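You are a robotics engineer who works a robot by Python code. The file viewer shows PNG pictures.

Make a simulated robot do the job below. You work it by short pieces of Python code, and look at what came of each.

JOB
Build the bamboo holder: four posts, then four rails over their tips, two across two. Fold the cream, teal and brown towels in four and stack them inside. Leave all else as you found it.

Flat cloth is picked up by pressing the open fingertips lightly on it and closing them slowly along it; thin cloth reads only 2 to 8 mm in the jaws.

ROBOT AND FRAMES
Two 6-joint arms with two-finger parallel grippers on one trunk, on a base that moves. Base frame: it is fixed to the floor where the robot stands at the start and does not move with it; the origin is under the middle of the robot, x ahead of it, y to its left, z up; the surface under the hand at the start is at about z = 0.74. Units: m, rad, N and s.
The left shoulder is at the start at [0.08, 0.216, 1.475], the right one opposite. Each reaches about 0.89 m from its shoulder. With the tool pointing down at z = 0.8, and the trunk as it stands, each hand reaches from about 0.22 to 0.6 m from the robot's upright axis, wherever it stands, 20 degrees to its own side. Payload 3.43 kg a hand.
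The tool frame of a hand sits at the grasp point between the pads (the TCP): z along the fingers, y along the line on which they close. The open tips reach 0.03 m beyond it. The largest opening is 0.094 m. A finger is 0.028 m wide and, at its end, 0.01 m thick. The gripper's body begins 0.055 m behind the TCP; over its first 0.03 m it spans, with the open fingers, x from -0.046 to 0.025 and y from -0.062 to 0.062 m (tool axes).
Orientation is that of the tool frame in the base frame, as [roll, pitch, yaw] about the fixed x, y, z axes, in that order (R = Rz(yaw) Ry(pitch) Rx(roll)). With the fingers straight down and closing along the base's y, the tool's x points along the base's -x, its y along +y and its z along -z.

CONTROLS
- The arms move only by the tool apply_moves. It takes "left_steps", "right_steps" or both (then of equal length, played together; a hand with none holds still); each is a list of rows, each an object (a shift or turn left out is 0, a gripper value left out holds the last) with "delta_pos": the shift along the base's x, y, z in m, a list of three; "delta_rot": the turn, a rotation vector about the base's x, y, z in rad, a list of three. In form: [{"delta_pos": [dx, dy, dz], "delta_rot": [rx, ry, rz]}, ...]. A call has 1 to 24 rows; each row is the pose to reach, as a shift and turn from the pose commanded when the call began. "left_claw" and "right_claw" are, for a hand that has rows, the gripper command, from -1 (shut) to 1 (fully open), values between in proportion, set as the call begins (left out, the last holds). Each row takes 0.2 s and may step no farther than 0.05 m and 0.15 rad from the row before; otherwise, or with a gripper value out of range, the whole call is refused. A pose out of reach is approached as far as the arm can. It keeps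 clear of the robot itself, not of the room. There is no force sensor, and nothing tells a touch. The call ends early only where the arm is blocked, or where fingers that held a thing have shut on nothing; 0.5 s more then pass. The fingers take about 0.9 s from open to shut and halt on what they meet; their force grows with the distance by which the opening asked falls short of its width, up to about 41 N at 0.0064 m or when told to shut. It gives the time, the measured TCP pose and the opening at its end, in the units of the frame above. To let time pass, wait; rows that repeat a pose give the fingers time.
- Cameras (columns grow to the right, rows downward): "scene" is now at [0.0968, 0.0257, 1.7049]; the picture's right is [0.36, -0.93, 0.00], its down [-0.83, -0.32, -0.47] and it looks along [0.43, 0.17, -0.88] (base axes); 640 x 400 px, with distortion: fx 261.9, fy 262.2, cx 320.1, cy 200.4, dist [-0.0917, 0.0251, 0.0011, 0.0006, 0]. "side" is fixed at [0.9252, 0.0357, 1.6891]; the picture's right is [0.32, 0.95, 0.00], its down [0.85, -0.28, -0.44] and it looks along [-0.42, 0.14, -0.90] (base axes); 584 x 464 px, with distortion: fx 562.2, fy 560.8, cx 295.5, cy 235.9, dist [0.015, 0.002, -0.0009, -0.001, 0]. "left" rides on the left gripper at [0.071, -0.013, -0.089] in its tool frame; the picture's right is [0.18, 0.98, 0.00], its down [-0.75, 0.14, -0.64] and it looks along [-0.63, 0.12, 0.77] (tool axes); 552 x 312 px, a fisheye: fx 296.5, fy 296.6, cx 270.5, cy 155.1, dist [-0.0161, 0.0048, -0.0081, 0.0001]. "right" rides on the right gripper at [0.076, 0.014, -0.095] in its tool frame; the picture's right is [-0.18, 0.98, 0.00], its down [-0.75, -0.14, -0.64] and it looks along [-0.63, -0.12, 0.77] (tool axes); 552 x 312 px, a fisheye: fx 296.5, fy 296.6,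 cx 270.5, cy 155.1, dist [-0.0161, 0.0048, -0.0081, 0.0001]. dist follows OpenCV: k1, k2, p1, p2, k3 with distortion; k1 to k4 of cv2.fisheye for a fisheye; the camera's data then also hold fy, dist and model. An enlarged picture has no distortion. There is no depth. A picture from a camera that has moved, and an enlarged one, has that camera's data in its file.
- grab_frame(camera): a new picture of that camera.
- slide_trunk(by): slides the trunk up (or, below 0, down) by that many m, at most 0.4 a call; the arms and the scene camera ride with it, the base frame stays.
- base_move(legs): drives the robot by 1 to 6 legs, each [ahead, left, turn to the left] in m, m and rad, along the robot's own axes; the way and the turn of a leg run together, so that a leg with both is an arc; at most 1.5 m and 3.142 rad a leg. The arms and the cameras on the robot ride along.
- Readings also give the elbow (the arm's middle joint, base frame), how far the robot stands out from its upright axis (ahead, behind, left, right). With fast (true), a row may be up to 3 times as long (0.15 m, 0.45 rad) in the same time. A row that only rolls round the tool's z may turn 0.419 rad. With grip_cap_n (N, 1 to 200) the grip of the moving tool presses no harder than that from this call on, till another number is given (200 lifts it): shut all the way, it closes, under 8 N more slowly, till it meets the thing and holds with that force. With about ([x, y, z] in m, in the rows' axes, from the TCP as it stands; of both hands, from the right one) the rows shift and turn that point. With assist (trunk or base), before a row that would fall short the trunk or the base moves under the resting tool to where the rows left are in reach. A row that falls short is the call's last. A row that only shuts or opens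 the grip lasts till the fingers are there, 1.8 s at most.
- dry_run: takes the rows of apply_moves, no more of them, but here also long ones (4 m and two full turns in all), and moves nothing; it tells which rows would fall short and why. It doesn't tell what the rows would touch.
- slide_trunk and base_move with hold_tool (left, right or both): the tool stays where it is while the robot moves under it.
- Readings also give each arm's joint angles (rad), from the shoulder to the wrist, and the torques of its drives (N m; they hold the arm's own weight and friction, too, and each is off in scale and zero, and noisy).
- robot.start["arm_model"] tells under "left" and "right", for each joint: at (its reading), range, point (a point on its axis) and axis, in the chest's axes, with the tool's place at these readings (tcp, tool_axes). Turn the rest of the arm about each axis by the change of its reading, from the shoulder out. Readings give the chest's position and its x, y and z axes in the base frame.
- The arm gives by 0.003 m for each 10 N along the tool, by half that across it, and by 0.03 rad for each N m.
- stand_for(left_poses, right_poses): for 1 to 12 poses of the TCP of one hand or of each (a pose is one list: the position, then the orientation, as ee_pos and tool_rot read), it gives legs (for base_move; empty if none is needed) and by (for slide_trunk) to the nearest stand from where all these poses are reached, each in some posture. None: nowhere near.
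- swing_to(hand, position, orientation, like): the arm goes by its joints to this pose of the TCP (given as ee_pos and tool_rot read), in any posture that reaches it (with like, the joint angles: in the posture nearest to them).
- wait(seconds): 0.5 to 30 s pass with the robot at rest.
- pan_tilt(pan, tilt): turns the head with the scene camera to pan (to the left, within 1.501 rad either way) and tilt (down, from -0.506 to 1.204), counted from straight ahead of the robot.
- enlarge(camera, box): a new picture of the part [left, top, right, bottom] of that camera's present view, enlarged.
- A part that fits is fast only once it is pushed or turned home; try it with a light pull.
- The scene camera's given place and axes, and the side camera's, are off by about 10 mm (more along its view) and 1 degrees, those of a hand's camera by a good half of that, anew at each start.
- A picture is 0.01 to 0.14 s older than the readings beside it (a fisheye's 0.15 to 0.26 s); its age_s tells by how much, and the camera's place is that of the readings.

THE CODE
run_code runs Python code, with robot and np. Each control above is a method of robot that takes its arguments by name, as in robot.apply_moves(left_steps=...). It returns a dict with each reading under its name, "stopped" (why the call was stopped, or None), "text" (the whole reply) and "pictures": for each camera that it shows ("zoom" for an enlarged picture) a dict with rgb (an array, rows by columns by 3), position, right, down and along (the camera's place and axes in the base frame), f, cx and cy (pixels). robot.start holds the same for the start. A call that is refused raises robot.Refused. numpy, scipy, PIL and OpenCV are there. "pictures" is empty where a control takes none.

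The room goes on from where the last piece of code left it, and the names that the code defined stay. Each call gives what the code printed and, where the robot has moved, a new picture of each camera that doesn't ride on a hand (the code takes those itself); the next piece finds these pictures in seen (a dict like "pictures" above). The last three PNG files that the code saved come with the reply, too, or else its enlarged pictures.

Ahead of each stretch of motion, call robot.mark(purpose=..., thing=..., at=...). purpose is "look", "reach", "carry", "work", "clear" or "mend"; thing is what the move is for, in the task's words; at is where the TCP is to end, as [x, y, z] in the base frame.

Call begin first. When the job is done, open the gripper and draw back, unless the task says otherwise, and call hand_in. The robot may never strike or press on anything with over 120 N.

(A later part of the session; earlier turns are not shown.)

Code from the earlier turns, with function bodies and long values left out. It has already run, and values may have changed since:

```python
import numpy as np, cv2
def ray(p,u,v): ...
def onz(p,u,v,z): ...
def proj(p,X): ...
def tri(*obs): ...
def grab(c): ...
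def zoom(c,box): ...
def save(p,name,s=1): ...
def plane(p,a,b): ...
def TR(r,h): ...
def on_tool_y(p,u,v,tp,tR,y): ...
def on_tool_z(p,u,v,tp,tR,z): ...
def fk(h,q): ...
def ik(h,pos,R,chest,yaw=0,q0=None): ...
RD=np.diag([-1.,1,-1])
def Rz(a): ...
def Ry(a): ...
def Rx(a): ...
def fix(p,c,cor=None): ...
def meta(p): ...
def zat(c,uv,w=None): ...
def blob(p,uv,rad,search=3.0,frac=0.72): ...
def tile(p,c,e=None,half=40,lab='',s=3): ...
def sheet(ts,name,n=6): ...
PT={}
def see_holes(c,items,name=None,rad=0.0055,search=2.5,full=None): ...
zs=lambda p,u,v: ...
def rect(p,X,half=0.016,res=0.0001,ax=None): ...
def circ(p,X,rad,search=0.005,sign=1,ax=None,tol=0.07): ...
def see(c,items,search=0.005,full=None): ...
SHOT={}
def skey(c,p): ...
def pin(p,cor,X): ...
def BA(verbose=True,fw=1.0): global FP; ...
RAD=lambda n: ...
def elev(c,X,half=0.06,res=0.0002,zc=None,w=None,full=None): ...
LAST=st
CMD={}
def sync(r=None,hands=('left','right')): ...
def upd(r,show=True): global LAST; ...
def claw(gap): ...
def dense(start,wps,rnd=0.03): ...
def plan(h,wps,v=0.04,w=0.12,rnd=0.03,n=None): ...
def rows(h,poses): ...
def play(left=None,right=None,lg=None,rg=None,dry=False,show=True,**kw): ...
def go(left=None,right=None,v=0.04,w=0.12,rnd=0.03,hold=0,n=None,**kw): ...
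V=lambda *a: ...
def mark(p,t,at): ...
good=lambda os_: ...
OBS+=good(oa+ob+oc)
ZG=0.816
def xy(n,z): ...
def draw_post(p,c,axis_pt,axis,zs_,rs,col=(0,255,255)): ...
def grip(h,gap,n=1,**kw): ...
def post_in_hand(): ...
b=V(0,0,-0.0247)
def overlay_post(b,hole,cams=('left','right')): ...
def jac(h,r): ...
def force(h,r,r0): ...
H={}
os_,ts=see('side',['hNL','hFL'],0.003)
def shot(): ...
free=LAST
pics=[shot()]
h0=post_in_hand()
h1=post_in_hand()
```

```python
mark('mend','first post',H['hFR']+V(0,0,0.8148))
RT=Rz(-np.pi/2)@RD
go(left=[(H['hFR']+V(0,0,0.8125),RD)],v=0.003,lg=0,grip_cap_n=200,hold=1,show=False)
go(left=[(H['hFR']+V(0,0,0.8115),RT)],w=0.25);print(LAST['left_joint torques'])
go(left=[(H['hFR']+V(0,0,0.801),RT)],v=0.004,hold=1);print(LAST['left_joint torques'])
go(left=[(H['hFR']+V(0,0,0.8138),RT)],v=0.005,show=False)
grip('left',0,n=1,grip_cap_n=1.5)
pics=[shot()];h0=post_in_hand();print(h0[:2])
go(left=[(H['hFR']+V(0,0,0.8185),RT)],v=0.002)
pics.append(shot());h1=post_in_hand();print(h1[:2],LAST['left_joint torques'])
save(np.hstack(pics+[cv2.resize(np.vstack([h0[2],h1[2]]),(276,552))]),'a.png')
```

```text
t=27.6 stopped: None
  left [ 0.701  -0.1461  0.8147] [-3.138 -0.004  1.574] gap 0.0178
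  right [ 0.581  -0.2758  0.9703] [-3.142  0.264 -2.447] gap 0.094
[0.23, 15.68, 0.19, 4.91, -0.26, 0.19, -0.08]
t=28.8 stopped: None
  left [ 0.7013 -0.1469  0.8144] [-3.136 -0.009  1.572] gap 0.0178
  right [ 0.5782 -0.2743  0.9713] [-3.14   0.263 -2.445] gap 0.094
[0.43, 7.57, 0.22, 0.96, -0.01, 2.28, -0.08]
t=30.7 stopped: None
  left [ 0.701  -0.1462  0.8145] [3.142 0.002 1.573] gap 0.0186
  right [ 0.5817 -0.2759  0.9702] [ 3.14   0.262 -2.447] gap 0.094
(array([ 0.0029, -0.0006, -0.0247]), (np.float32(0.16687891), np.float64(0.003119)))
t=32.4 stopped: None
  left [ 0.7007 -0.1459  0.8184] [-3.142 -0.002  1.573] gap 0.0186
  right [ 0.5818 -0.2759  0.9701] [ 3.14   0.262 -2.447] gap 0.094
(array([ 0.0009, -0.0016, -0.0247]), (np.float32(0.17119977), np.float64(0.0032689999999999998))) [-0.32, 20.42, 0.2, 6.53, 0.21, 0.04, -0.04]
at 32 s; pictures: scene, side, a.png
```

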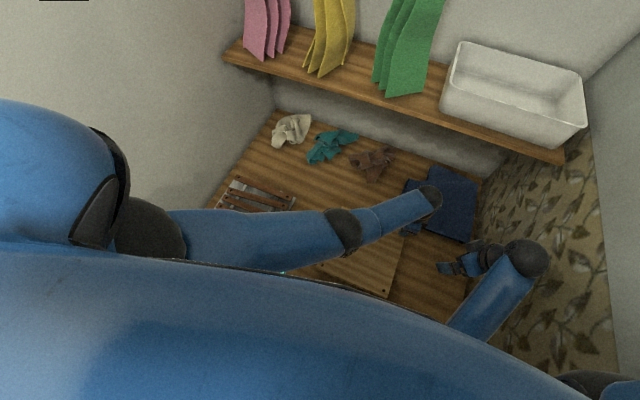

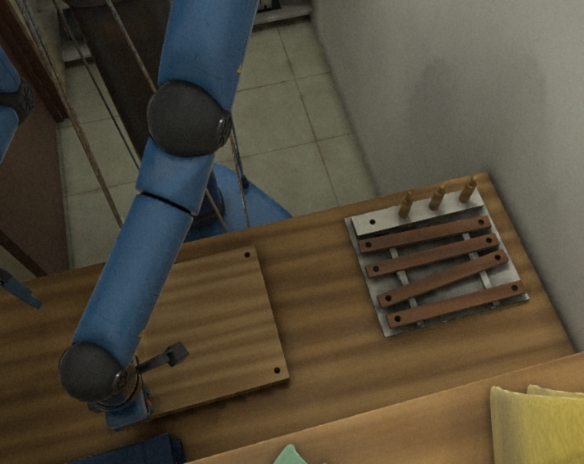

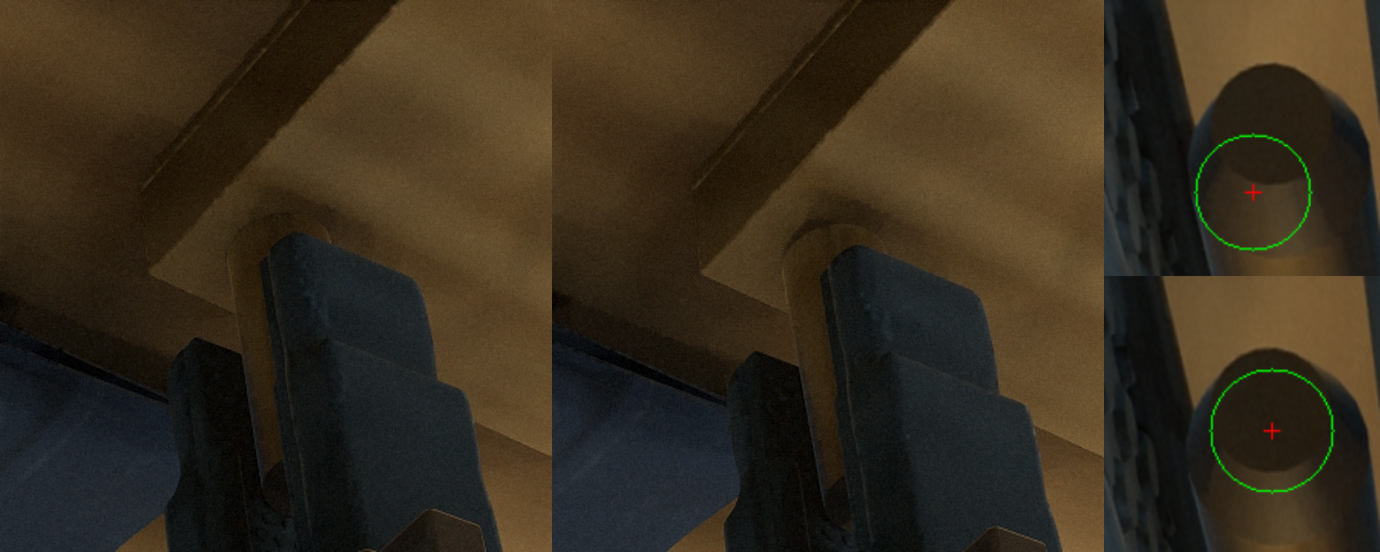

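```python
mark('work','first post',H['hFR']+V(0,0,0.8148))
go(left=[(H['hFR']+V(0,0,0.809),RT)],v=0.003,lg=0,grip_cap_n=200,hold=1,show=False);print(LAST['left_ee_pos'])
mark('clear','first post',H['hFR']+V(0,0,0.89))
go(left=[(H['hFR']+V(0,0,0.8148),RT)],n=2,lg=0.04,show=False)
print(LAST['left_finger_gap'])
mark('reach','second post',xy('t2',ZG))
go(left=[(H['hFR']+V(0,0,0.895),RT),(xy('t2',0.895),RD),(xy('t2',0.875),RD)],v=0.045,w=0.14,rnd=0.015)
oa,ta=see('left',['t2','t3','r2R','r3R','r1L','r2L'],0.003)
for o in oa: print(o[2],o[4],onz(fix(o[1],'left'),*o[3],PT[o[2]][2])-PT[o[2]])
PT['tFR']=V(*PT['hFR'][:2],0.8395)
ob,tb=see('side',['tFR'],0.003);oc,tc=see('right',['tFR'],0.003);od,td=see('scene',['tFR'],0.003)
print(tri(*[(fix(o[1],o[0]),*o[3]) for o in ob+oc]))
sheet(ta+tb+tc+td,'s.png')
```

```text
[0.7008, -0.1466, 0.8145]
0.0398
t=38.9 stopped: None
  left [0.5104 0.3814 0.8752] [-3.14  -0.002  3.142] gap 0.0398
  right [ 0.5817 -0.2759  0.97  ] [ 3.14   0.262 -2.447] gap 0.094
t2 0.4492855 [0.0008 0.0003 0.    ]
t3 0.55636513 [0.0004 0.0002 0.    ]
r2R 0.7935779 [0.0001 0.0005 0.    ]
r3R 0.83271945 [0.0002 0.0005 0.    ]
r1L 0.8919648 [0.0002 0.     0.    ]
r2L 0.8152355 [0.0003 0.0001 0.    ]
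(array([ 0.7012, -0.1471,  0.8409]), [0.0004, 0.0004])
at 39 s; pictures: scene, side, s.png
```

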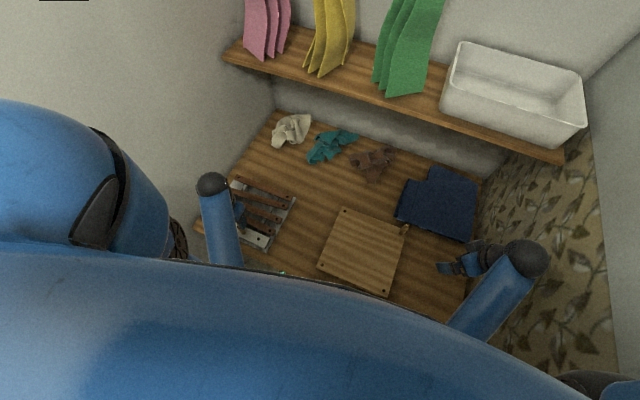

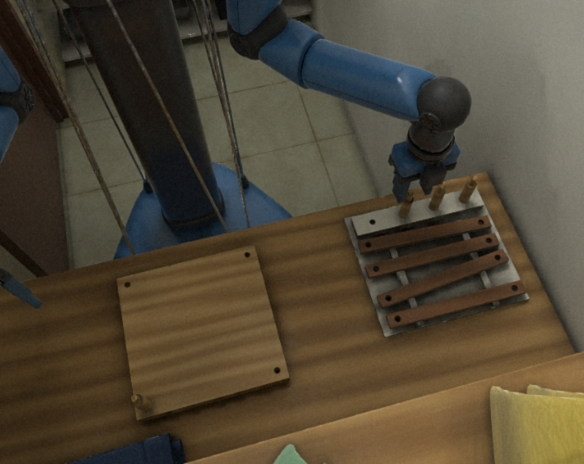

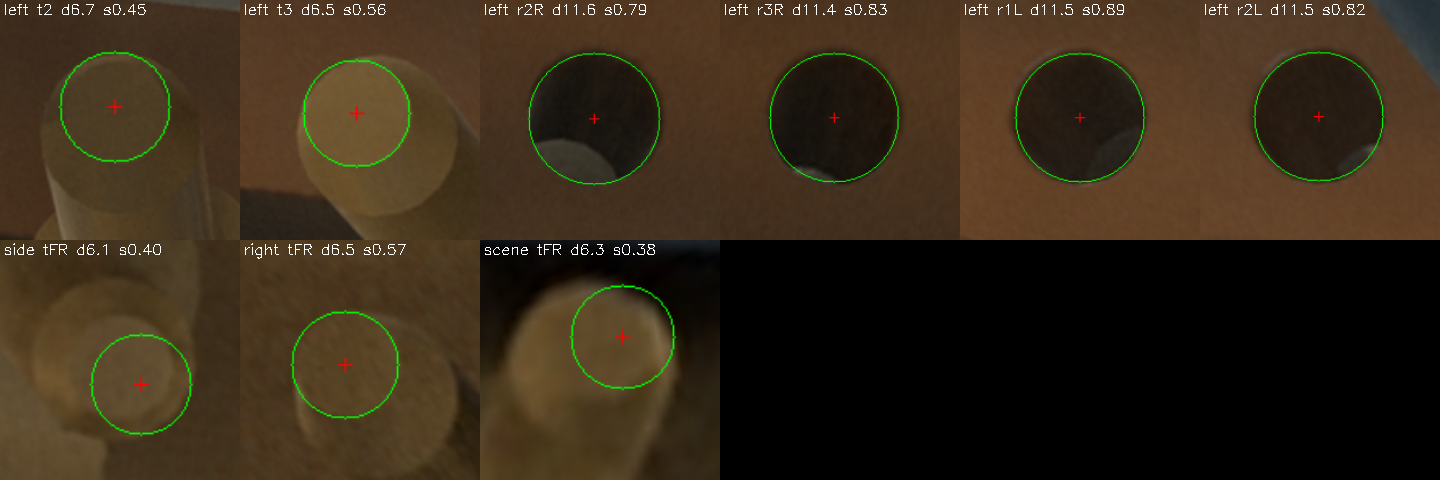

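```python
OBS+=good(oa)
def fetch_post(t,hole,name,R=RD,via=[]):
    mark('reach',name,xy(t,ZG))
    go(left=[(xy(t,0.868),R),(xy(t,ZG),R)],v=0.03,show=False)
    grip('left',0,show=False);print('gap',LAST['left_finger_gap'])
    assert LAST['left_finger_gap']>0.014
    mark('carry',name,xy(hole,0.846))
    P=plan('left',[(xy(t,ZG+0.027),R)],n=3);c=CMD['left'];CMD['left']=P[-1]
    W=[(xy(t,0.872),R)]+via+[(xy(hole,0.872),R),(xy(hole,0.846),R)]
    P+=plan('left',W,v=0.045,n=plan('left',W,v=0.045));CMD['left']=c
    play(left=P)
    return check_hole(hole)
def check_hole(hole):
    hh=post_in_hand();oa,ta=see('left',[hole],0.003)
    X=onz(fix(oa[0][1],'left'),*oa[0][3],PT[hole][2]);print('in hand',hh[:2],'hole',X,oa[0][4],X-PT[hole])
    sheet([hh[2]]+ta,'s.png');overlay_post(V(0,0,-0.0247),hole,('left',));return X
X=fetch_post('t2','hNR','second post')
```

```text
gap 0.0177
t=44.2 stopped: None
  left [ 0.4878 -0.1011  0.8708] [-3.14  -0.002  3.142] gap 0.0177
  right [ 0.5816 -0.2756  0.9701] [ 3.14   0.262 -2.447] gap 0.094
in hand (array([ 0.0011, -0.0002, -0.0247]), (np.float32(0.17867765), np.float64(0.003119))) hole [ 0.4864 -0.1332  0.7633] 0.8599298 [-0.0005  0.0016  0.    ]
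at 44 s; pictures: scene, side, s.png, a.png
```

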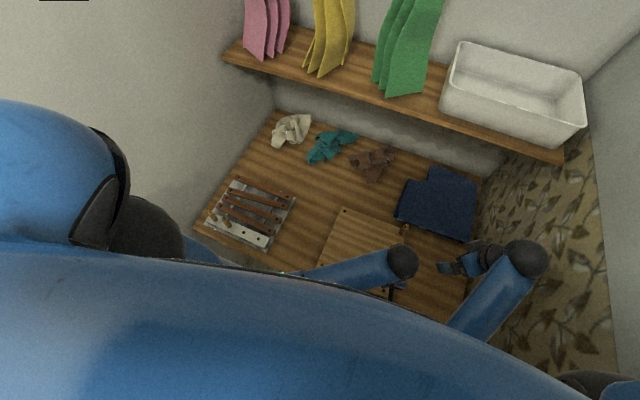

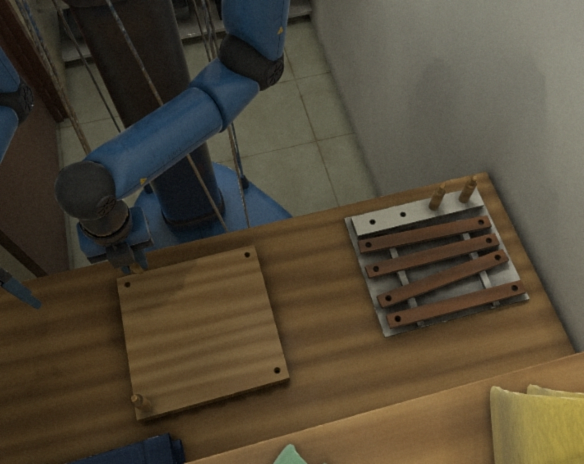

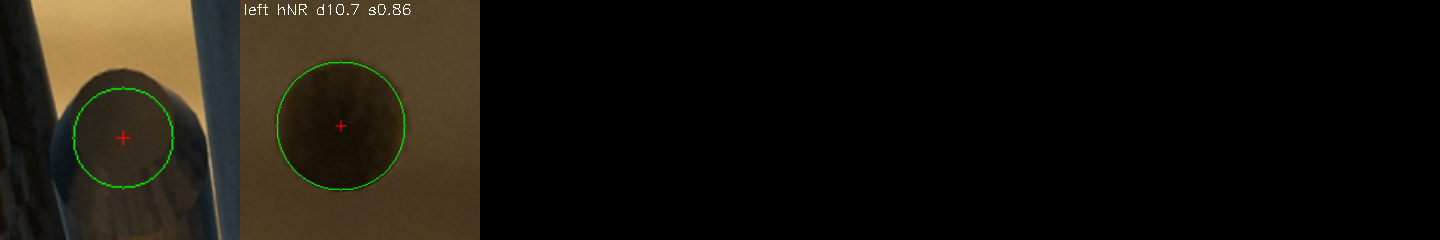

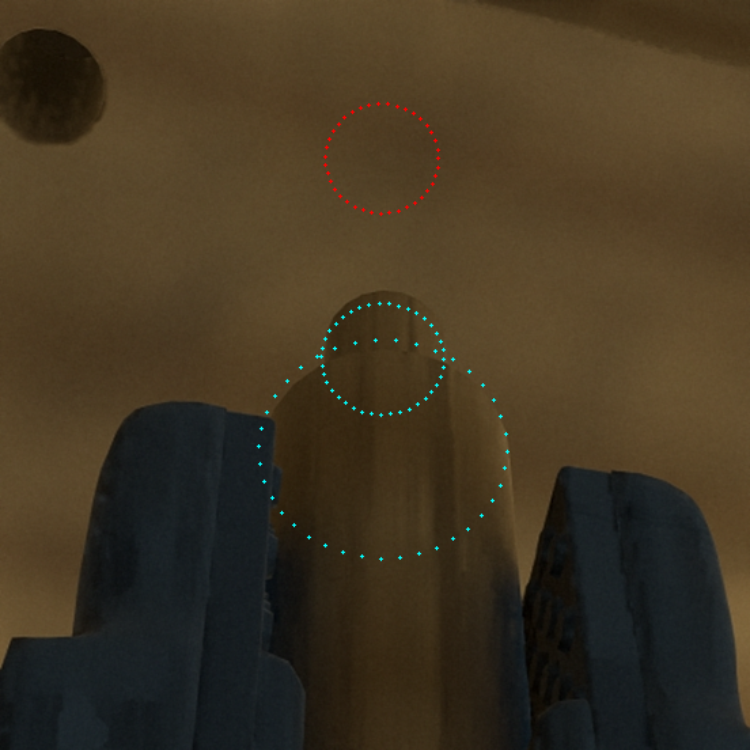

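```python
print(LAST['text']);sync()
go(left=[(xy('hNR',0.86),RD),(xy('hNR',0.81),RD)],dry=True)
go(left=[(xy('hNR',0.86),Rz(1.0)@RD),(xy('hNR',0.81),Rz(1.0)@RD)],dry=True)
go(left=[(xy('hNR',0.86),Rz(-1.0)@RD),(xy('hNR',0.81),Rz(-1.0)@RD)],dry=True)
```

```text
time_s: 44.2
left_ee_pos: [0.4878, -0.1011, 0.8708]
left_tool_rot: [-3.14, -0.002, 3.142]
left_finger_gap: 0.0177
left_joint angles: [-0.995, 0.059, 0.0, 1.721, 0.002, -1.78, 0.997]
left_joint torques: [0.3, 9.43, 0.22, 7.46, 0.05, 0.07, -0.07]
left_elbow: [0.315, 0.166, 1.046]
left hand out of reach, approached as far as the arm can: row 16 (row 16: the arm would meet the robot's body; short by 0.031 m and 0.0 rad)
right_ee_pos: [0.5816, -0.2756, 0.9701]
right_tool_rot: [3.14, 0.262, -2.447]
right_finger_gap: 0.094
right_joint angles: [0.347, -0.152, 0.0, 2.246, 0.244, -1.951, -0.937]
right_joint torques: [-0.62, 5.09, 0.24, 4.26, 0.32, 0.07, -0.16]
right_elbow: [0.265, -0.21, 1.042]
left joints allow a turn about the tool's z of: [3.84, -1.92]
trunk travel left (down, up): [-0.737, 0.103]
robot x, y, heading: [0.1996, 0.0007, -0.007]
stands out: [0.43, 0.36, 0.31, 0.36]
chest position: [0.2027, 0.0004, 1.4052]
chest axes: [[1.0, -0.0015, -0.0001], [0.0015, 1.0, -0.0004], [0.0001, 0.0004, 1.0]]
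head pan, tilt: [0.367, 1.086]
left hand would fall short: row 1, 2, 3, 4 (row 1: the arm would meet the robot's body; short by 0.013 m and 0.0 rad; no clear posture reaches the last pose from here; it does with the base -0.1 m ahead and 0.0 to the left; it does with the tool turned by [-0.262, 0.0, 0.0] rad about the base axes; with assist the robot looks for a place from which the rows are in reach)
left hand would fall short: row 2, 3, 4, 5, 6, 7, 8, 9, 10, 11 (row 2: the arm would meet the robot's body; short by 0.006 m and 0.157 rad; no clear posture reaches the last pose from here; it does with the base -0.1 m ahead and 0.0 to the left; it does with the tool turned by [-0.262, -0.052, 0.0] rad about the base axes; with assist the robot looks for a place from which the rows are in reach)
left hand would fall short: row 2, 3, 4, 5, 6, 7, 8, 9, 10, 11 (row 2: the arm would meet the robot's body; short by 0.006 m and 0.157 rad; no clear posture reaches the last pose from here; it does with the base -0.1 m ahead and 0.0 to the left; it does with the tool turned by [-0.14, 0.227, 0.0] rad about the base axes; with assist the robot looks for a place from which the rows are in reach)
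at 44 s; pictures: scene, side
```

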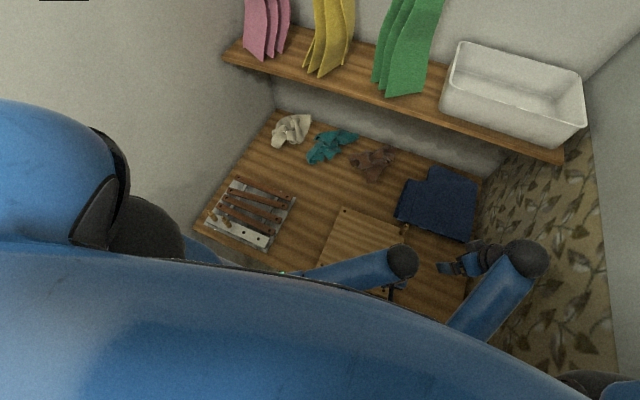

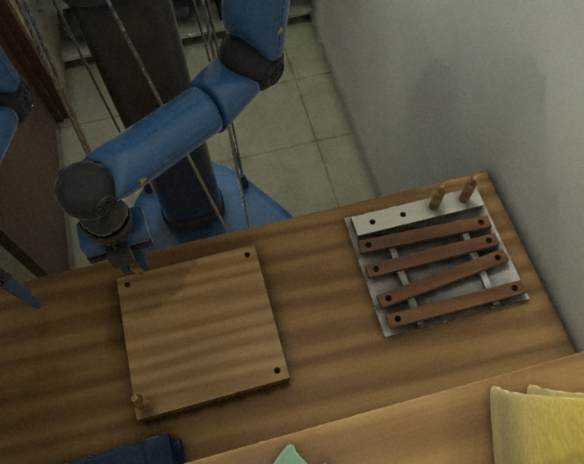

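```python
mark('carry','second post',xy('hNR',0.846))
r=upd(robot.base_move(legs=[[-0.06,0,0]],hold_tool='both'));sync();print(r['robot x, y, heading'],r['chest position'])
r=go(left=[(xy('hNR',0.862),RD),(xy('hNR',0.803),RD)],dry=True)
if 'every row' in r['text']:
    go(left=[(xy('hNR',0.865),RD),(xy('hNR',0.846),RD)],v=0.03)
    X=check_hole('hNR')
```

```text
t=46.2 stopped: None
  left [ 0.489  -0.1015  0.8707] [-3.14  -0.002  3.142] gap 0.0177
  right [ 0.5827 -0.2754  0.9697] [ 3.14   0.262 -2.447] gap 0.094
[0.1424, -0.0017, -0.001] [0.1438, -0.0, 1.4052]
every row is in reach
t=47.0 stopped: None
  left [ 0.4866 -0.1347  0.8465] [-3.14  -0.002  3.142] gap 0.0177
  right [ 0.5821 -0.2755  0.9699] [ 3.14   0.262 -2.447] gap 0.094
in hand (array([-0.0021, -0.0021, -0.0247]), (np.float32(0.15520978), np.float64(0.0030689999999999997))) hole [ 0.4861 -0.135   0.7633] 0.6122756 [-0.0008 -0.0002  0.    ]
at 47 s; pictures: scene, side, s.png, a.png
```

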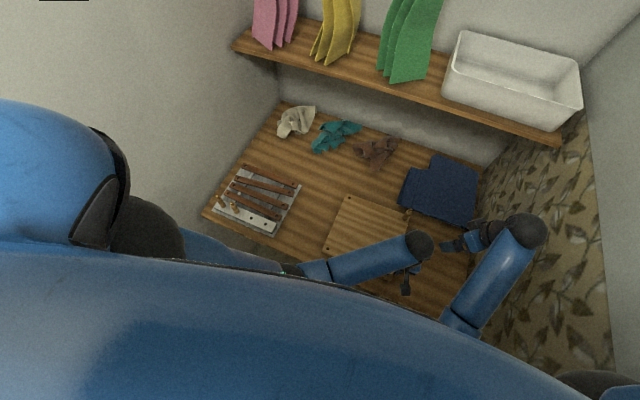

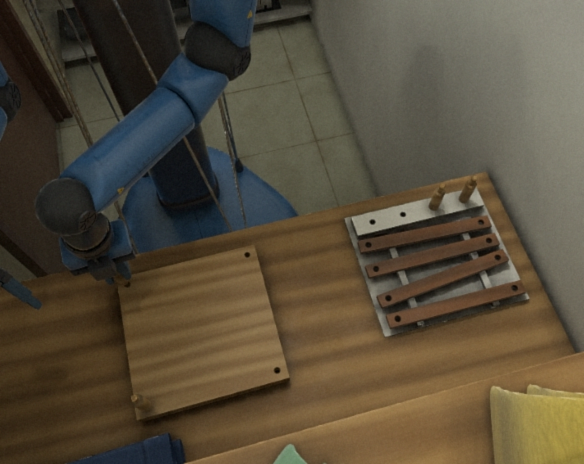

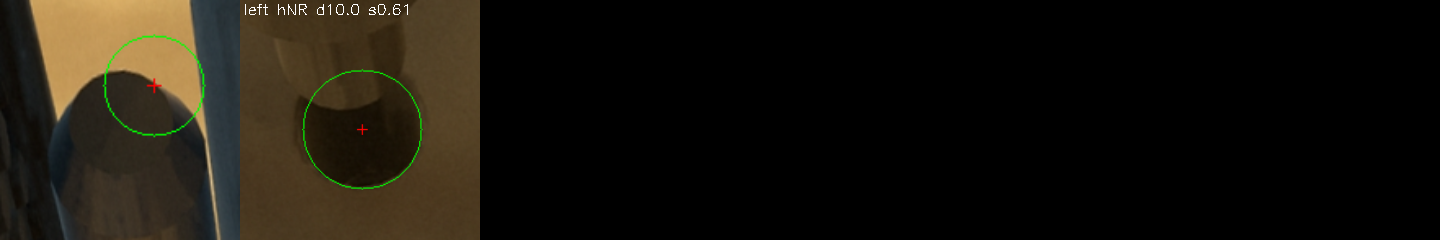

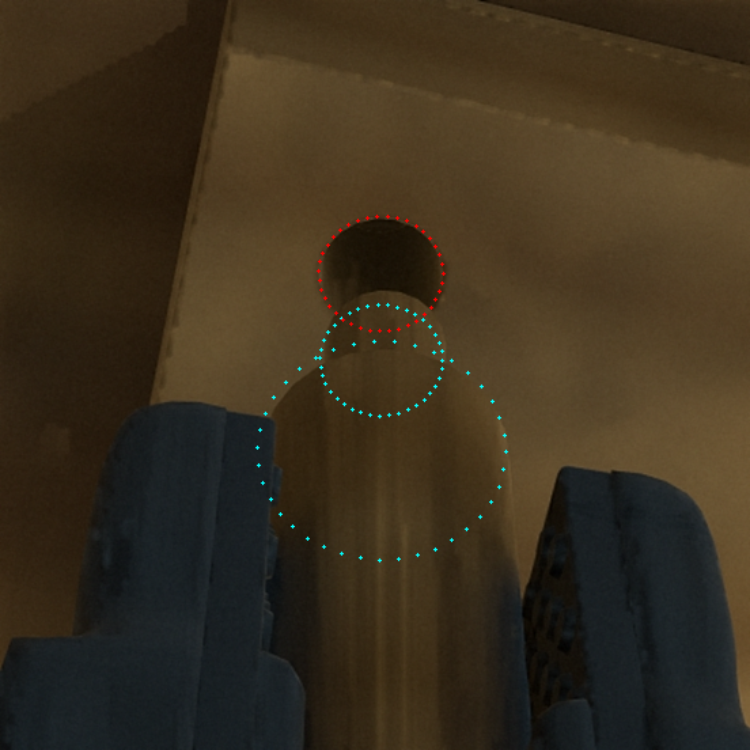

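```python
def seat_post(hole,name,d=V(0,0,0),R=RD):
    c=CMD['left'][0].copy()+d;c[2]=0;H[hole]=c
    mark('work',name,c+V(0,0,0.8148))
    go(left=[(c+V(0,0,0.84),R),(c+V(0,0,0.807),R)],v=0.007,rnd=0.003,hold=1,show=False);z=LAST['left_ee_pos'][2];print('seat',LAST['left_ee_pos'],LAST['left_joint torques'])
    assert z<0.8165
    mark('clear',name,c+V(0,0,0.89))
    go(left=[(c+V(0,0,0.8148),R)],n=2,lg=0.04,show=False)
    return c
c=seat_post('hNR','second post')
mark('reach','third post',xy('t3',ZG))
go(left=[(c+V(0,0,0.895),RD),(xy('t3',0.895),RD),(xy('t3',0.875),RD)],v=0.045,rnd=0.015)
oa,ta=see('left',['t3','t4','r2R','r3R','r4R','r1L','r2L'],0.003)
for o in oa: print(o[2],o[4],onz(fix(o[1],'left'),*o[3],PT[o[2]][2])-PT[o[2]])
OBS+=good(oa)
e=[onz(fix(o[1],'left'),*o[3],PT[o[2]][2])-PT[o[2]] for o in good(oa)]
if np.abs(np.median(e,0)).max()<0.0012: X=fetch_post('t3','hFL','third post')
```

```text
seat [0.4867, -0.1347, 0.8148] [-0.41, 7.74, 0.2, 3.11, 0.11, 1.18, 0.0]
t=53.4 stopped: None
  left [0.5133 0.4406 0.8757] [-3.14  -0.002  3.142] gap 0.0397
  right [ 0.5819 -0.2756  0.9699] [ 3.14   0.262 -2.447] gap 0.094
t3 0.44588834 [-0.0001  0.0001  0.    ]
t4 0.7147174 [-0.0008  0.0002  0.    ]
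r2R 0.82819176 [-0.0014  0.0007  0.    ]
r3R 0.8723376 [-0.0012  0.0008  0.    ]
r4R 0.86873084 [-0.001   0.0006  0.    ]
r1L 0.2977833 [-0.001  -0.0002  0.    ]
r2L 0.14242773 [0.0015 0.0011 0.    ]
gap 0.0177
t=58.7 stopped: None
  left [0.7133 0.0688 0.8464] [-3.141 -0.004  3.142] gap 0.0177
  right [ 0.5819 -0.2751  0.9701] [ 3.14   0.262 -2.447] gap 0.094
in hand (array([ 0.0027, -0.0012, -0.0247]), (np.float32(0.14691408), np.float64(0.0033190000000000008))) hole [0.7131 0.0708 0.7635] 0.6012571 [-0.0011  0.0015  0.    ]
at 59 s; pictures: scene, side, s.png, a.png
```

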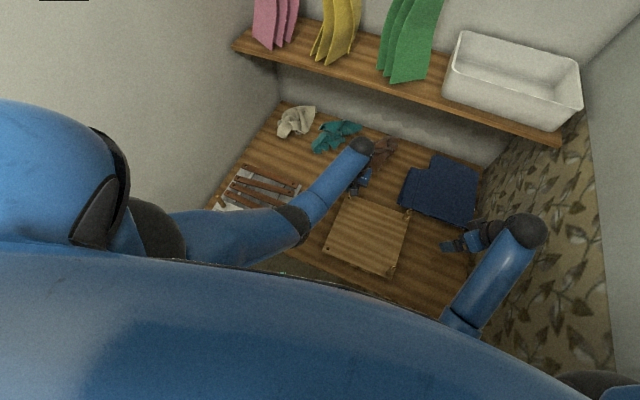

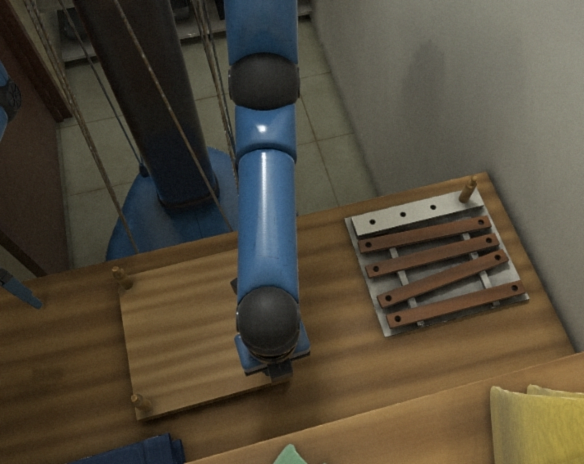

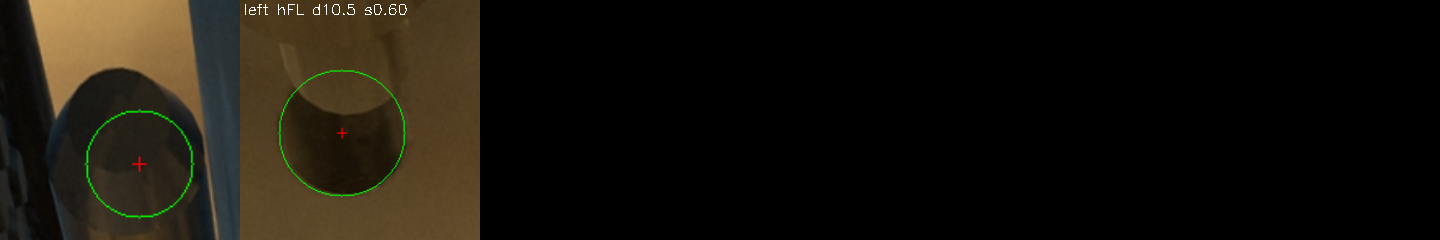

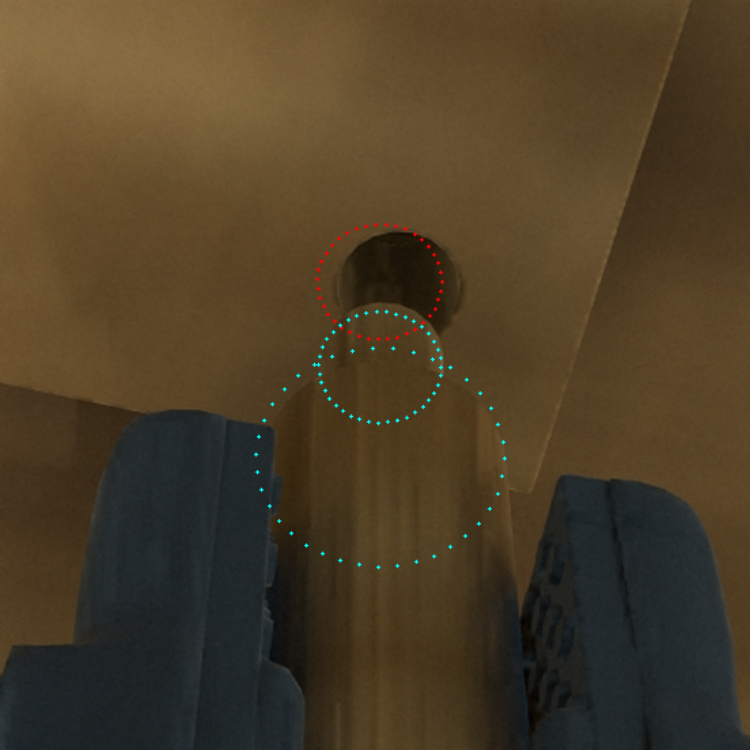

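```python
c=seat_post('hFL','third post',V(0.0001,0.0013,0))
R87=Rz(np.radians(87))@RD
mark('reach','fourth post',xy('t4',ZG))
go(left=[(c+V(0,0,0.895),RD),(V(0.55,0.42,0.895),R87),(xy('t4',0.895),R87),(xy('t4',0.875),R87)],v=0.045,w=0.14,rnd=0.02)
oa,ta=see('left',['t4','r1L','r2L','r3L','r4L'],0.003)
for o in oa: print(o[2],o[4],onz(fix(o[1],'left'),*o[3],PT[o[2]][2])-PT[o[2]])
sheet(ta,'s.png');save(grab('left'),'h.png',2)
```

```text
seat [0.7136, 0.0697, 0.8149] [0.41, 9.82, 0.17, 3.0, -0.5, 0.72, 0.01]
t=65.3 stopped: None
  left [0.5174 0.5007 0.8755] [ 3.14   0.002 -1.627] gap 0.0397
  right [ 0.5821 -0.2757  0.9698] [ 3.14   0.262 -2.447] gap 0.094
t4 0.09241803 [-0.0003 -0.0017  0.    ]
r1L 0.83445346 [-0.0017  0.0017  0.    ]
r2L 0.819473 [-0.0017  0.0017  0.    ]
r3L 0.85032403 [-0.002   0.0017  0.    ]
r4L 0.87470424 [-0.0022  0.0016  0.    ]
at 65 s; pictures: scene, side, s.png, h.png
```

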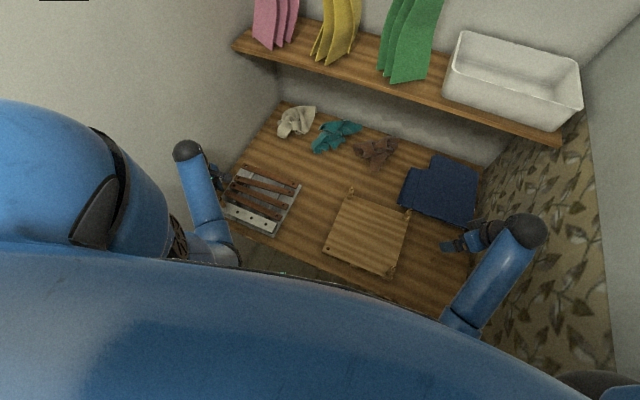

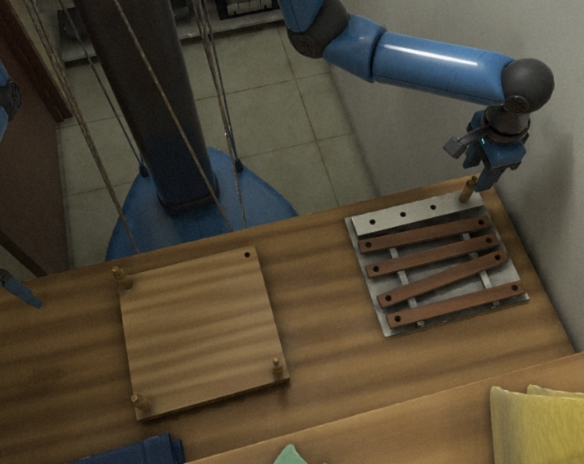

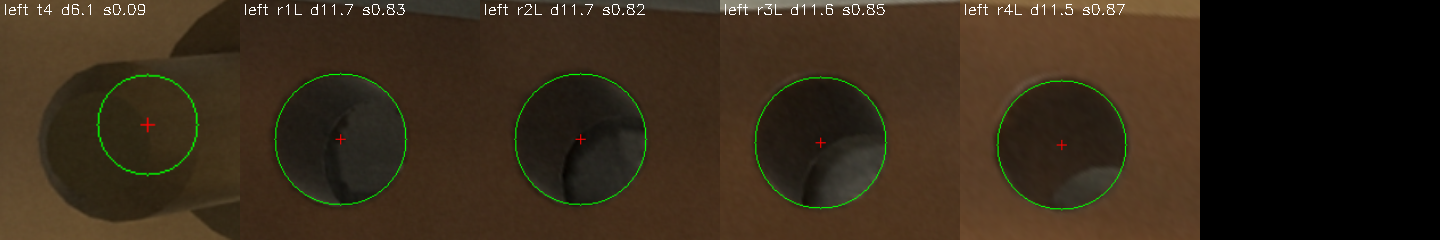

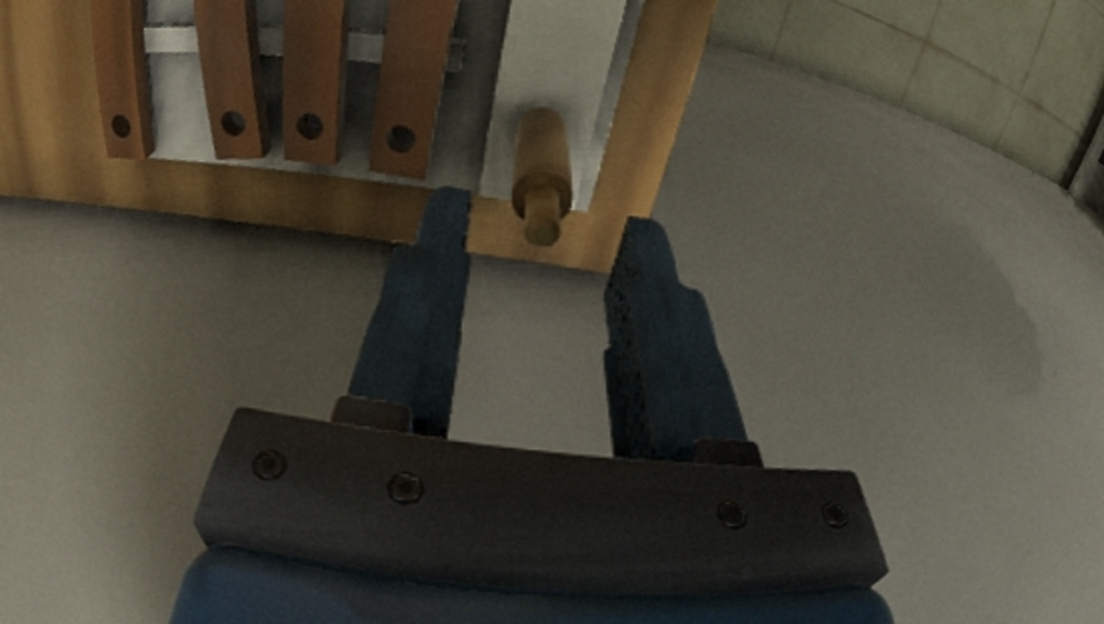

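```python
OBS+=good(oa)
z=fix(oa[0][1],'left');OBS.append(('left',oa[0][1],'t4',proj(z,PT['t4']+V(-0.0012,0.0019,0)),1))
BA()
for k,v in SHOT.items(): print(np.array(k[1:4]),k[0],v)
for o in OBS[-5:]: print(o[2],onz(fix(o[1],'left'),*o[3],PT[o[2]][2]),PT[o[2]])
```

```text
scene [0.0968 0.0257 1.7049] [('r2R', np.float64(0.55)), ('t1', np.float64(1.24)), ('t3', np.float64(0.6)), ('t4', np.float64(0.52))]
cost 31.966248178043138 283 finger [0.0137 0.0301 0.0477]
side [ 0.0009 -0.006  -0.0004 -0.0051 -0.0049  0.0019] +- [0.0016 0.0022 0.0014 0.0021 0.0015 0.0013]
scene [-0.0003 -0.0001 -0.0059 -0.0089  0.0172  0.0106] +- [0.0019 0.0022 0.0017 0.0024 0.0021 0.0017]
left [-0.0005 -0.0032 -0.0206 -0.0003 -0.0026  0.0027] +- [0.0003 0.0007 0.0012 0.0014 0.0013 0.0013]
right [-0.0007  0.0016  0.0016 -0.0023 -0.013  -0.0075] +- [0.0004 0.0008 0.0013 0.0025 0.0019 0.0015]
hFL [0.7136 0.0695 0.7644] +- [0.0007 0.0005 0.0013]
hFR [ 0.7022 -0.1465  0.7645] +- [0.0009 0.0007 0.0013]
hNL [0.4978 0.0811 0.7644] +- [0.0006 0.0004 0.0013]
hNR [ 0.4862 -0.135   0.7643] +- [0.0009 0.0006 0.0013]
r1L [0.5716 0.5108 0.7644] +- [0.0005 0.0005 0.0013]
r1R [0.5485 0.296  0.7645] +- [0.0005 0.0004 0.0013]
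r2L [0.61   0.5073 0.7644] +- [0.0005 0.0005 0.0013]
r2R [0.5973 0.2917 0.7644] +- [0.0005 0.0004 0.0013]
r3L [0.6453 0.507  0.7643] +- [0.0005 0.0005 0.0013]
r3R [0.6552 0.2912 0.7644] +- [0.0005 0.0005 0.0013]
r4L [0.7078 0.5076 0.7644] +- [0.0006 0.0006 0.0013]
r4R [0.6948 0.2919 0.7644] +- [0.0006 0.0005 0.0013]
t1 [0.5061 0.3213 0.8417] +- [0.0005 0.0003 0.0012]
t2 [0.5097 0.3812 0.8416] +- [0.0005 0.0004 0.0013]
t3 [0.5133 0.441  0.8418] +- [0.0005 0.0004 0.0012]
t4 [0.517  0.5011 0.8416] +- [0.0005 0.0004 0.0013]
[0.3084 0.4604 1.1087] left [ 0.0003 -0.      0.0002  0.0006 -0.0001 -0.0001]
[ 0.446  -0.0188  1.0696] right [ 0.0002  0.0001 -0.     -0.0002  0.0002 -0.0004]
[0.0968 0.0257 1.7049] scene [ 0.     -0.0003 -0.0008  0.0004  0.0001  0.0002]
[0.2342 0.3072 1.064 ] left [-0.0001 -0.0001 -0.0001  0.0001  0.0005  0.0005]
[0.4377 0.3072 0.9937] left [ 0.0002  0.0001 -0.0002 -0.0003  0.0002  0.0002]
[ 0.4977 -0.3286  1.0416] right [-0.     -0.0001  0.0001  0.0002 -0.0002 -0.0001]
[0.2995 0.0253 1.635 ] scene [-0.      0.0003  0.0007 -0.0005  0.     -0.0002]
[0.4381 0.3687 0.9637] left [ 0.     -0.0004 -0.0004  0.0002  0.0004  0.0004]
[0.441  0.4278 0.9644] left [-0.      0.0004  0.0004 -0.0003 -0.0001 -0.0001]
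[0.5257 0.4291 0.9639] left [ 0.0001 -0.0004 -0.0004  0.0001 -0.0006 -0.0009]
r1L [0.5714 0.5113 0.7644] [0.5716 0.5108 0.7644]
r2L [0.6098 0.5078 0.7644] [0.61   0.5073 0.7644]
r3L [0.645  0.5074 0.7643] [0.6453 0.507  0.7643]
r4L [0.7074 0.508  0.7644] [0.7078 0.5076 0.7644]
t4 [0.5169 0.5017 0.8416] [0.517  0.5011 0.8416]
at 65 s; pictures: none, as the robot has not moved
```

```python
PT['t4']+=V(0.0003,0.0003,0)
def overlay_post(b,hole,cams=('left','right')):
    tp,tR=TR(LAST,'left');ims=[];b=V(b[0],b[1],-0.0257)
    for c in cams:
        Xc=tp+tR@V(0,0,0.062)
        z=zat(c,proj(fix(grab(c),c),Xc),{'left':92,'right':60}.get(c));q=fix(z,c);im=z['rgb'].copy()
        a=np.linspace(0,2*np.pi,40)[:,None];ring=np.cos(a)*tR[:,0]+np.sin(a)*tR[:,1];p0=tp+tR@b
        for zz,rr,col in [(0.077,0.0095,(0,255,255)),(0.094,0.005,(0,255,255)),((PT[hole][2]-p0[2])/tR[2,2],0.0054,(255,0,0))]:
            for u in proj(q,p0+tR[:,2]*zz+rr*ring): cv2.circle(im,tuple(int(round(b_)) for b_ in u),1,col,-1)
        ims.append(cv2.resize(im,None,fx=750/im.shape[0],fy=750/im.shape[0]))
    save(np.hstack(ims),'a.png')
X=fetch_post('t4','hNL','fourth post',R87)
```

```text
gap 0.0177
t=70.3 stopped: None
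  left [0.4971 0.0815 0.8464] [ 3.14   0.002 -1.627] gap 0.0177
  right [ 0.5819 -0.2751  0.9701] [ 3.14   0.262 -2.447] gap 0.094
in hand (array([ 0.003 ,  0.    , -0.0247]), (np.float32(0.16352096), np.float64(0.003519000000000001))) hole [0.4977 0.0821 0.7644] 0.65296364 [-0.0001  0.001   0.    ]
at 70 s; pictures: scene, side, s.png, a.png
```

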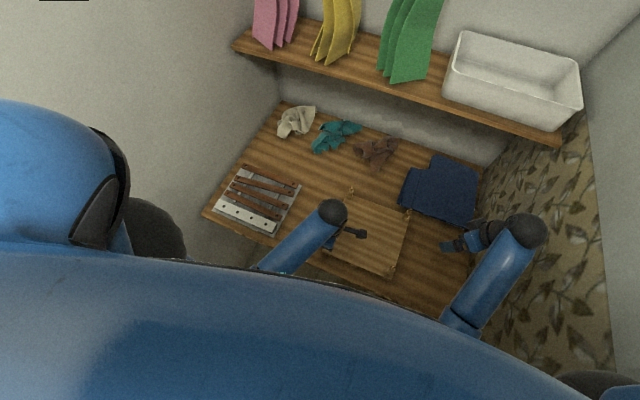

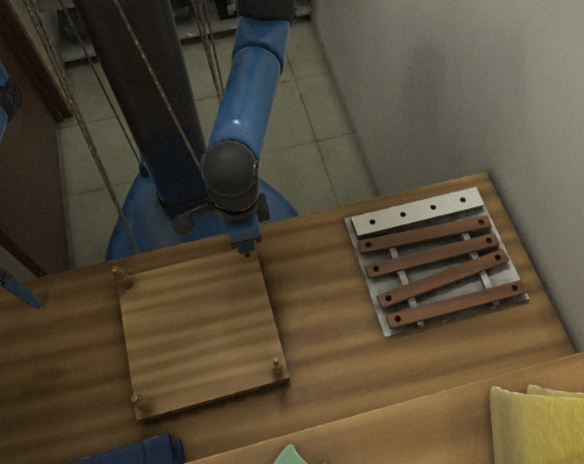

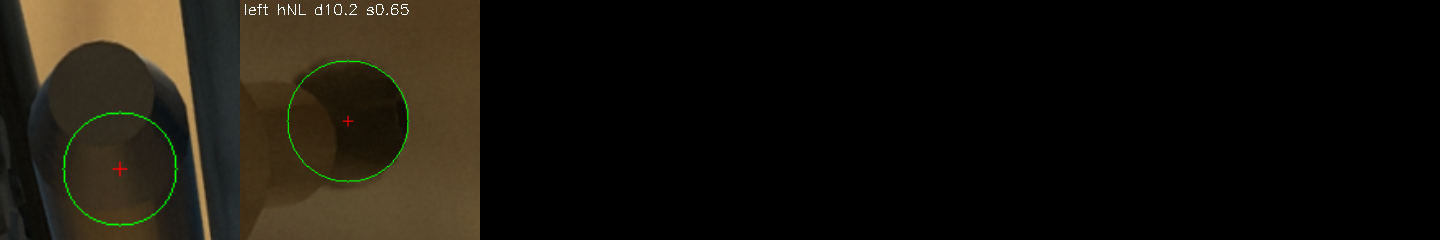

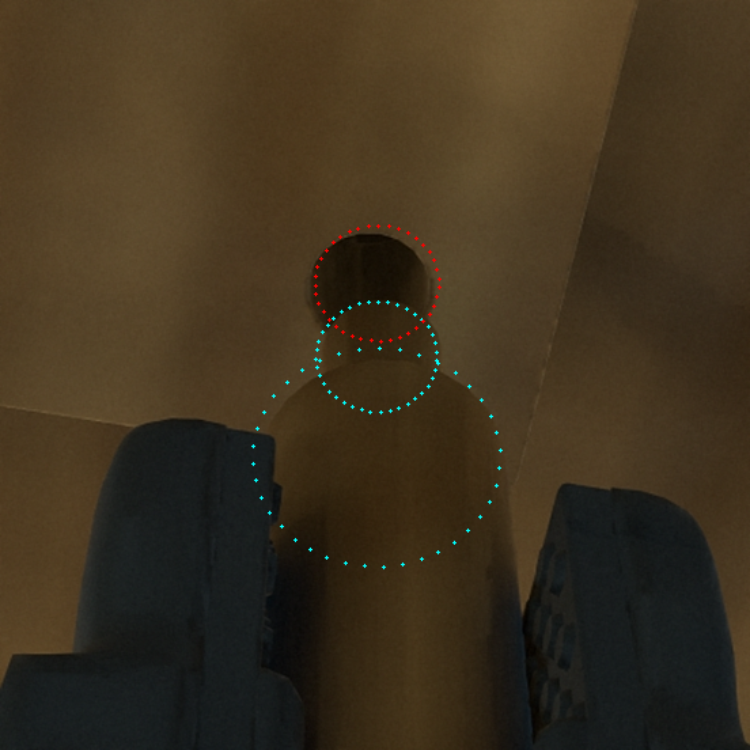

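```python
c=seat_post('hNL','fourth post',V(0.0008,0.0002,0),R87)
def rail_pose(k,z):
    a,b_=PT['r%dR'%k],PT['r%dL'%k];d=b_-a;m=(a+b_)/2
    return V(m[0],m[1],z),Rz(np.arctan2(d[1],d[0]))@RD
p,R=rail_pose(4,0.84)
mark('reach','first rail',rail_pose(4,0.781)[0])
go(left=[(c+V(0,0,0.895),R87),(V(0.66,0.34,0.895),R),(p,R)],v=0.045,rnd=0.03,lg=0.036)
def rail_check(names):
    oa,ta=see('left',names,0.003)
    for o in oa: print(o[2],round(float(o[4]),2),onz(fix(o[1],'left'),*o[3],PT[o[2]][2])-PT[o[2]])
    return oa,ta
oa,ta=rail_check(['r1L','r2L','r3L','r4L'])
for n in ['NL','NR','FL','FR']: PT['t'+n]=V(*PT['h'+n][:2],0.8405)
TT=['tNL','tNR','tFL','tFR']
ob,tb=see('side',TT,0.002);oc,tc=see('scene',TT,0.002);od,td=see('right',TT,0.002)
for o in ob+oc+od: print(o[0],o[2],round(float(o[4]),2),onz(fix(o[1],o[0]),*o[3],PT[o[2]][2])-PT[o[2]])
sheet(ta+tb+tc+td,'s.png');save(grab('left'),'h.png',2)
print(H)
```

```text
seat [0.4976, 0.0816, 0.8149] [-0.61, 2.53, 0.18, 2.47, 0.33, 1.05, 0.0]
t=75.8 stopped: None
  left [0.7009 0.3999 0.8403] [-3.142  0.    -1.627] gap 0.0357
  right [ 0.5821 -0.2753  0.9699] [ 3.14   0.262 -2.447] gap 0.094
r1L 0.86 [-0.0005  0.0006  0.    ]
r2L 0.2 [-0.0028  0.0006  0.    ]
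r3L 0.14 [-0.0025 -0.0016  0.    ]
r4L 0.89 [-0.0007  0.001   0.    ]
side tNL 0.57 [ 0.0002 -0.0004  0.    ]
side tNR 0.57 [0.     0.0001 0.    ]
side tFL 0.39 [0.0005 0.0007 0.    ]
side tFR 0.4 [-0.0005 -0.0015  0.    ]
scene tNL 0.53 [ 0.0016 -0.0001  0.    ]
scene tNR 0.63 [0.0016 0.     0.    ]
scene tFL 0.55 [0.0009 0.0004 0.    ]
scene tFR 0.34 [0.0013 0.0011 0.    ]
right tNL 0.49 [-0.0006  0.0002  0.    ]
right tNR 0.36 [-0.0007  0.0001  0.    ]
right tFL 0.27 [-0.0013  0.001   0.    ]
right tFR 0.59 [-0.001   0.0003  0.    ]
{'hFR': array([ 0.7017, -0.1459,  0.    ]), 'hNR': array([ 0.4869, -0.1348,  0.    ]), 'hFL': array([0.7143, 0.0706, 0.    ]), 'hNL': array([0.4986, 0.0813, 0.    ])}
at 76 s; pictures: scene, side, s.png, h.png
```

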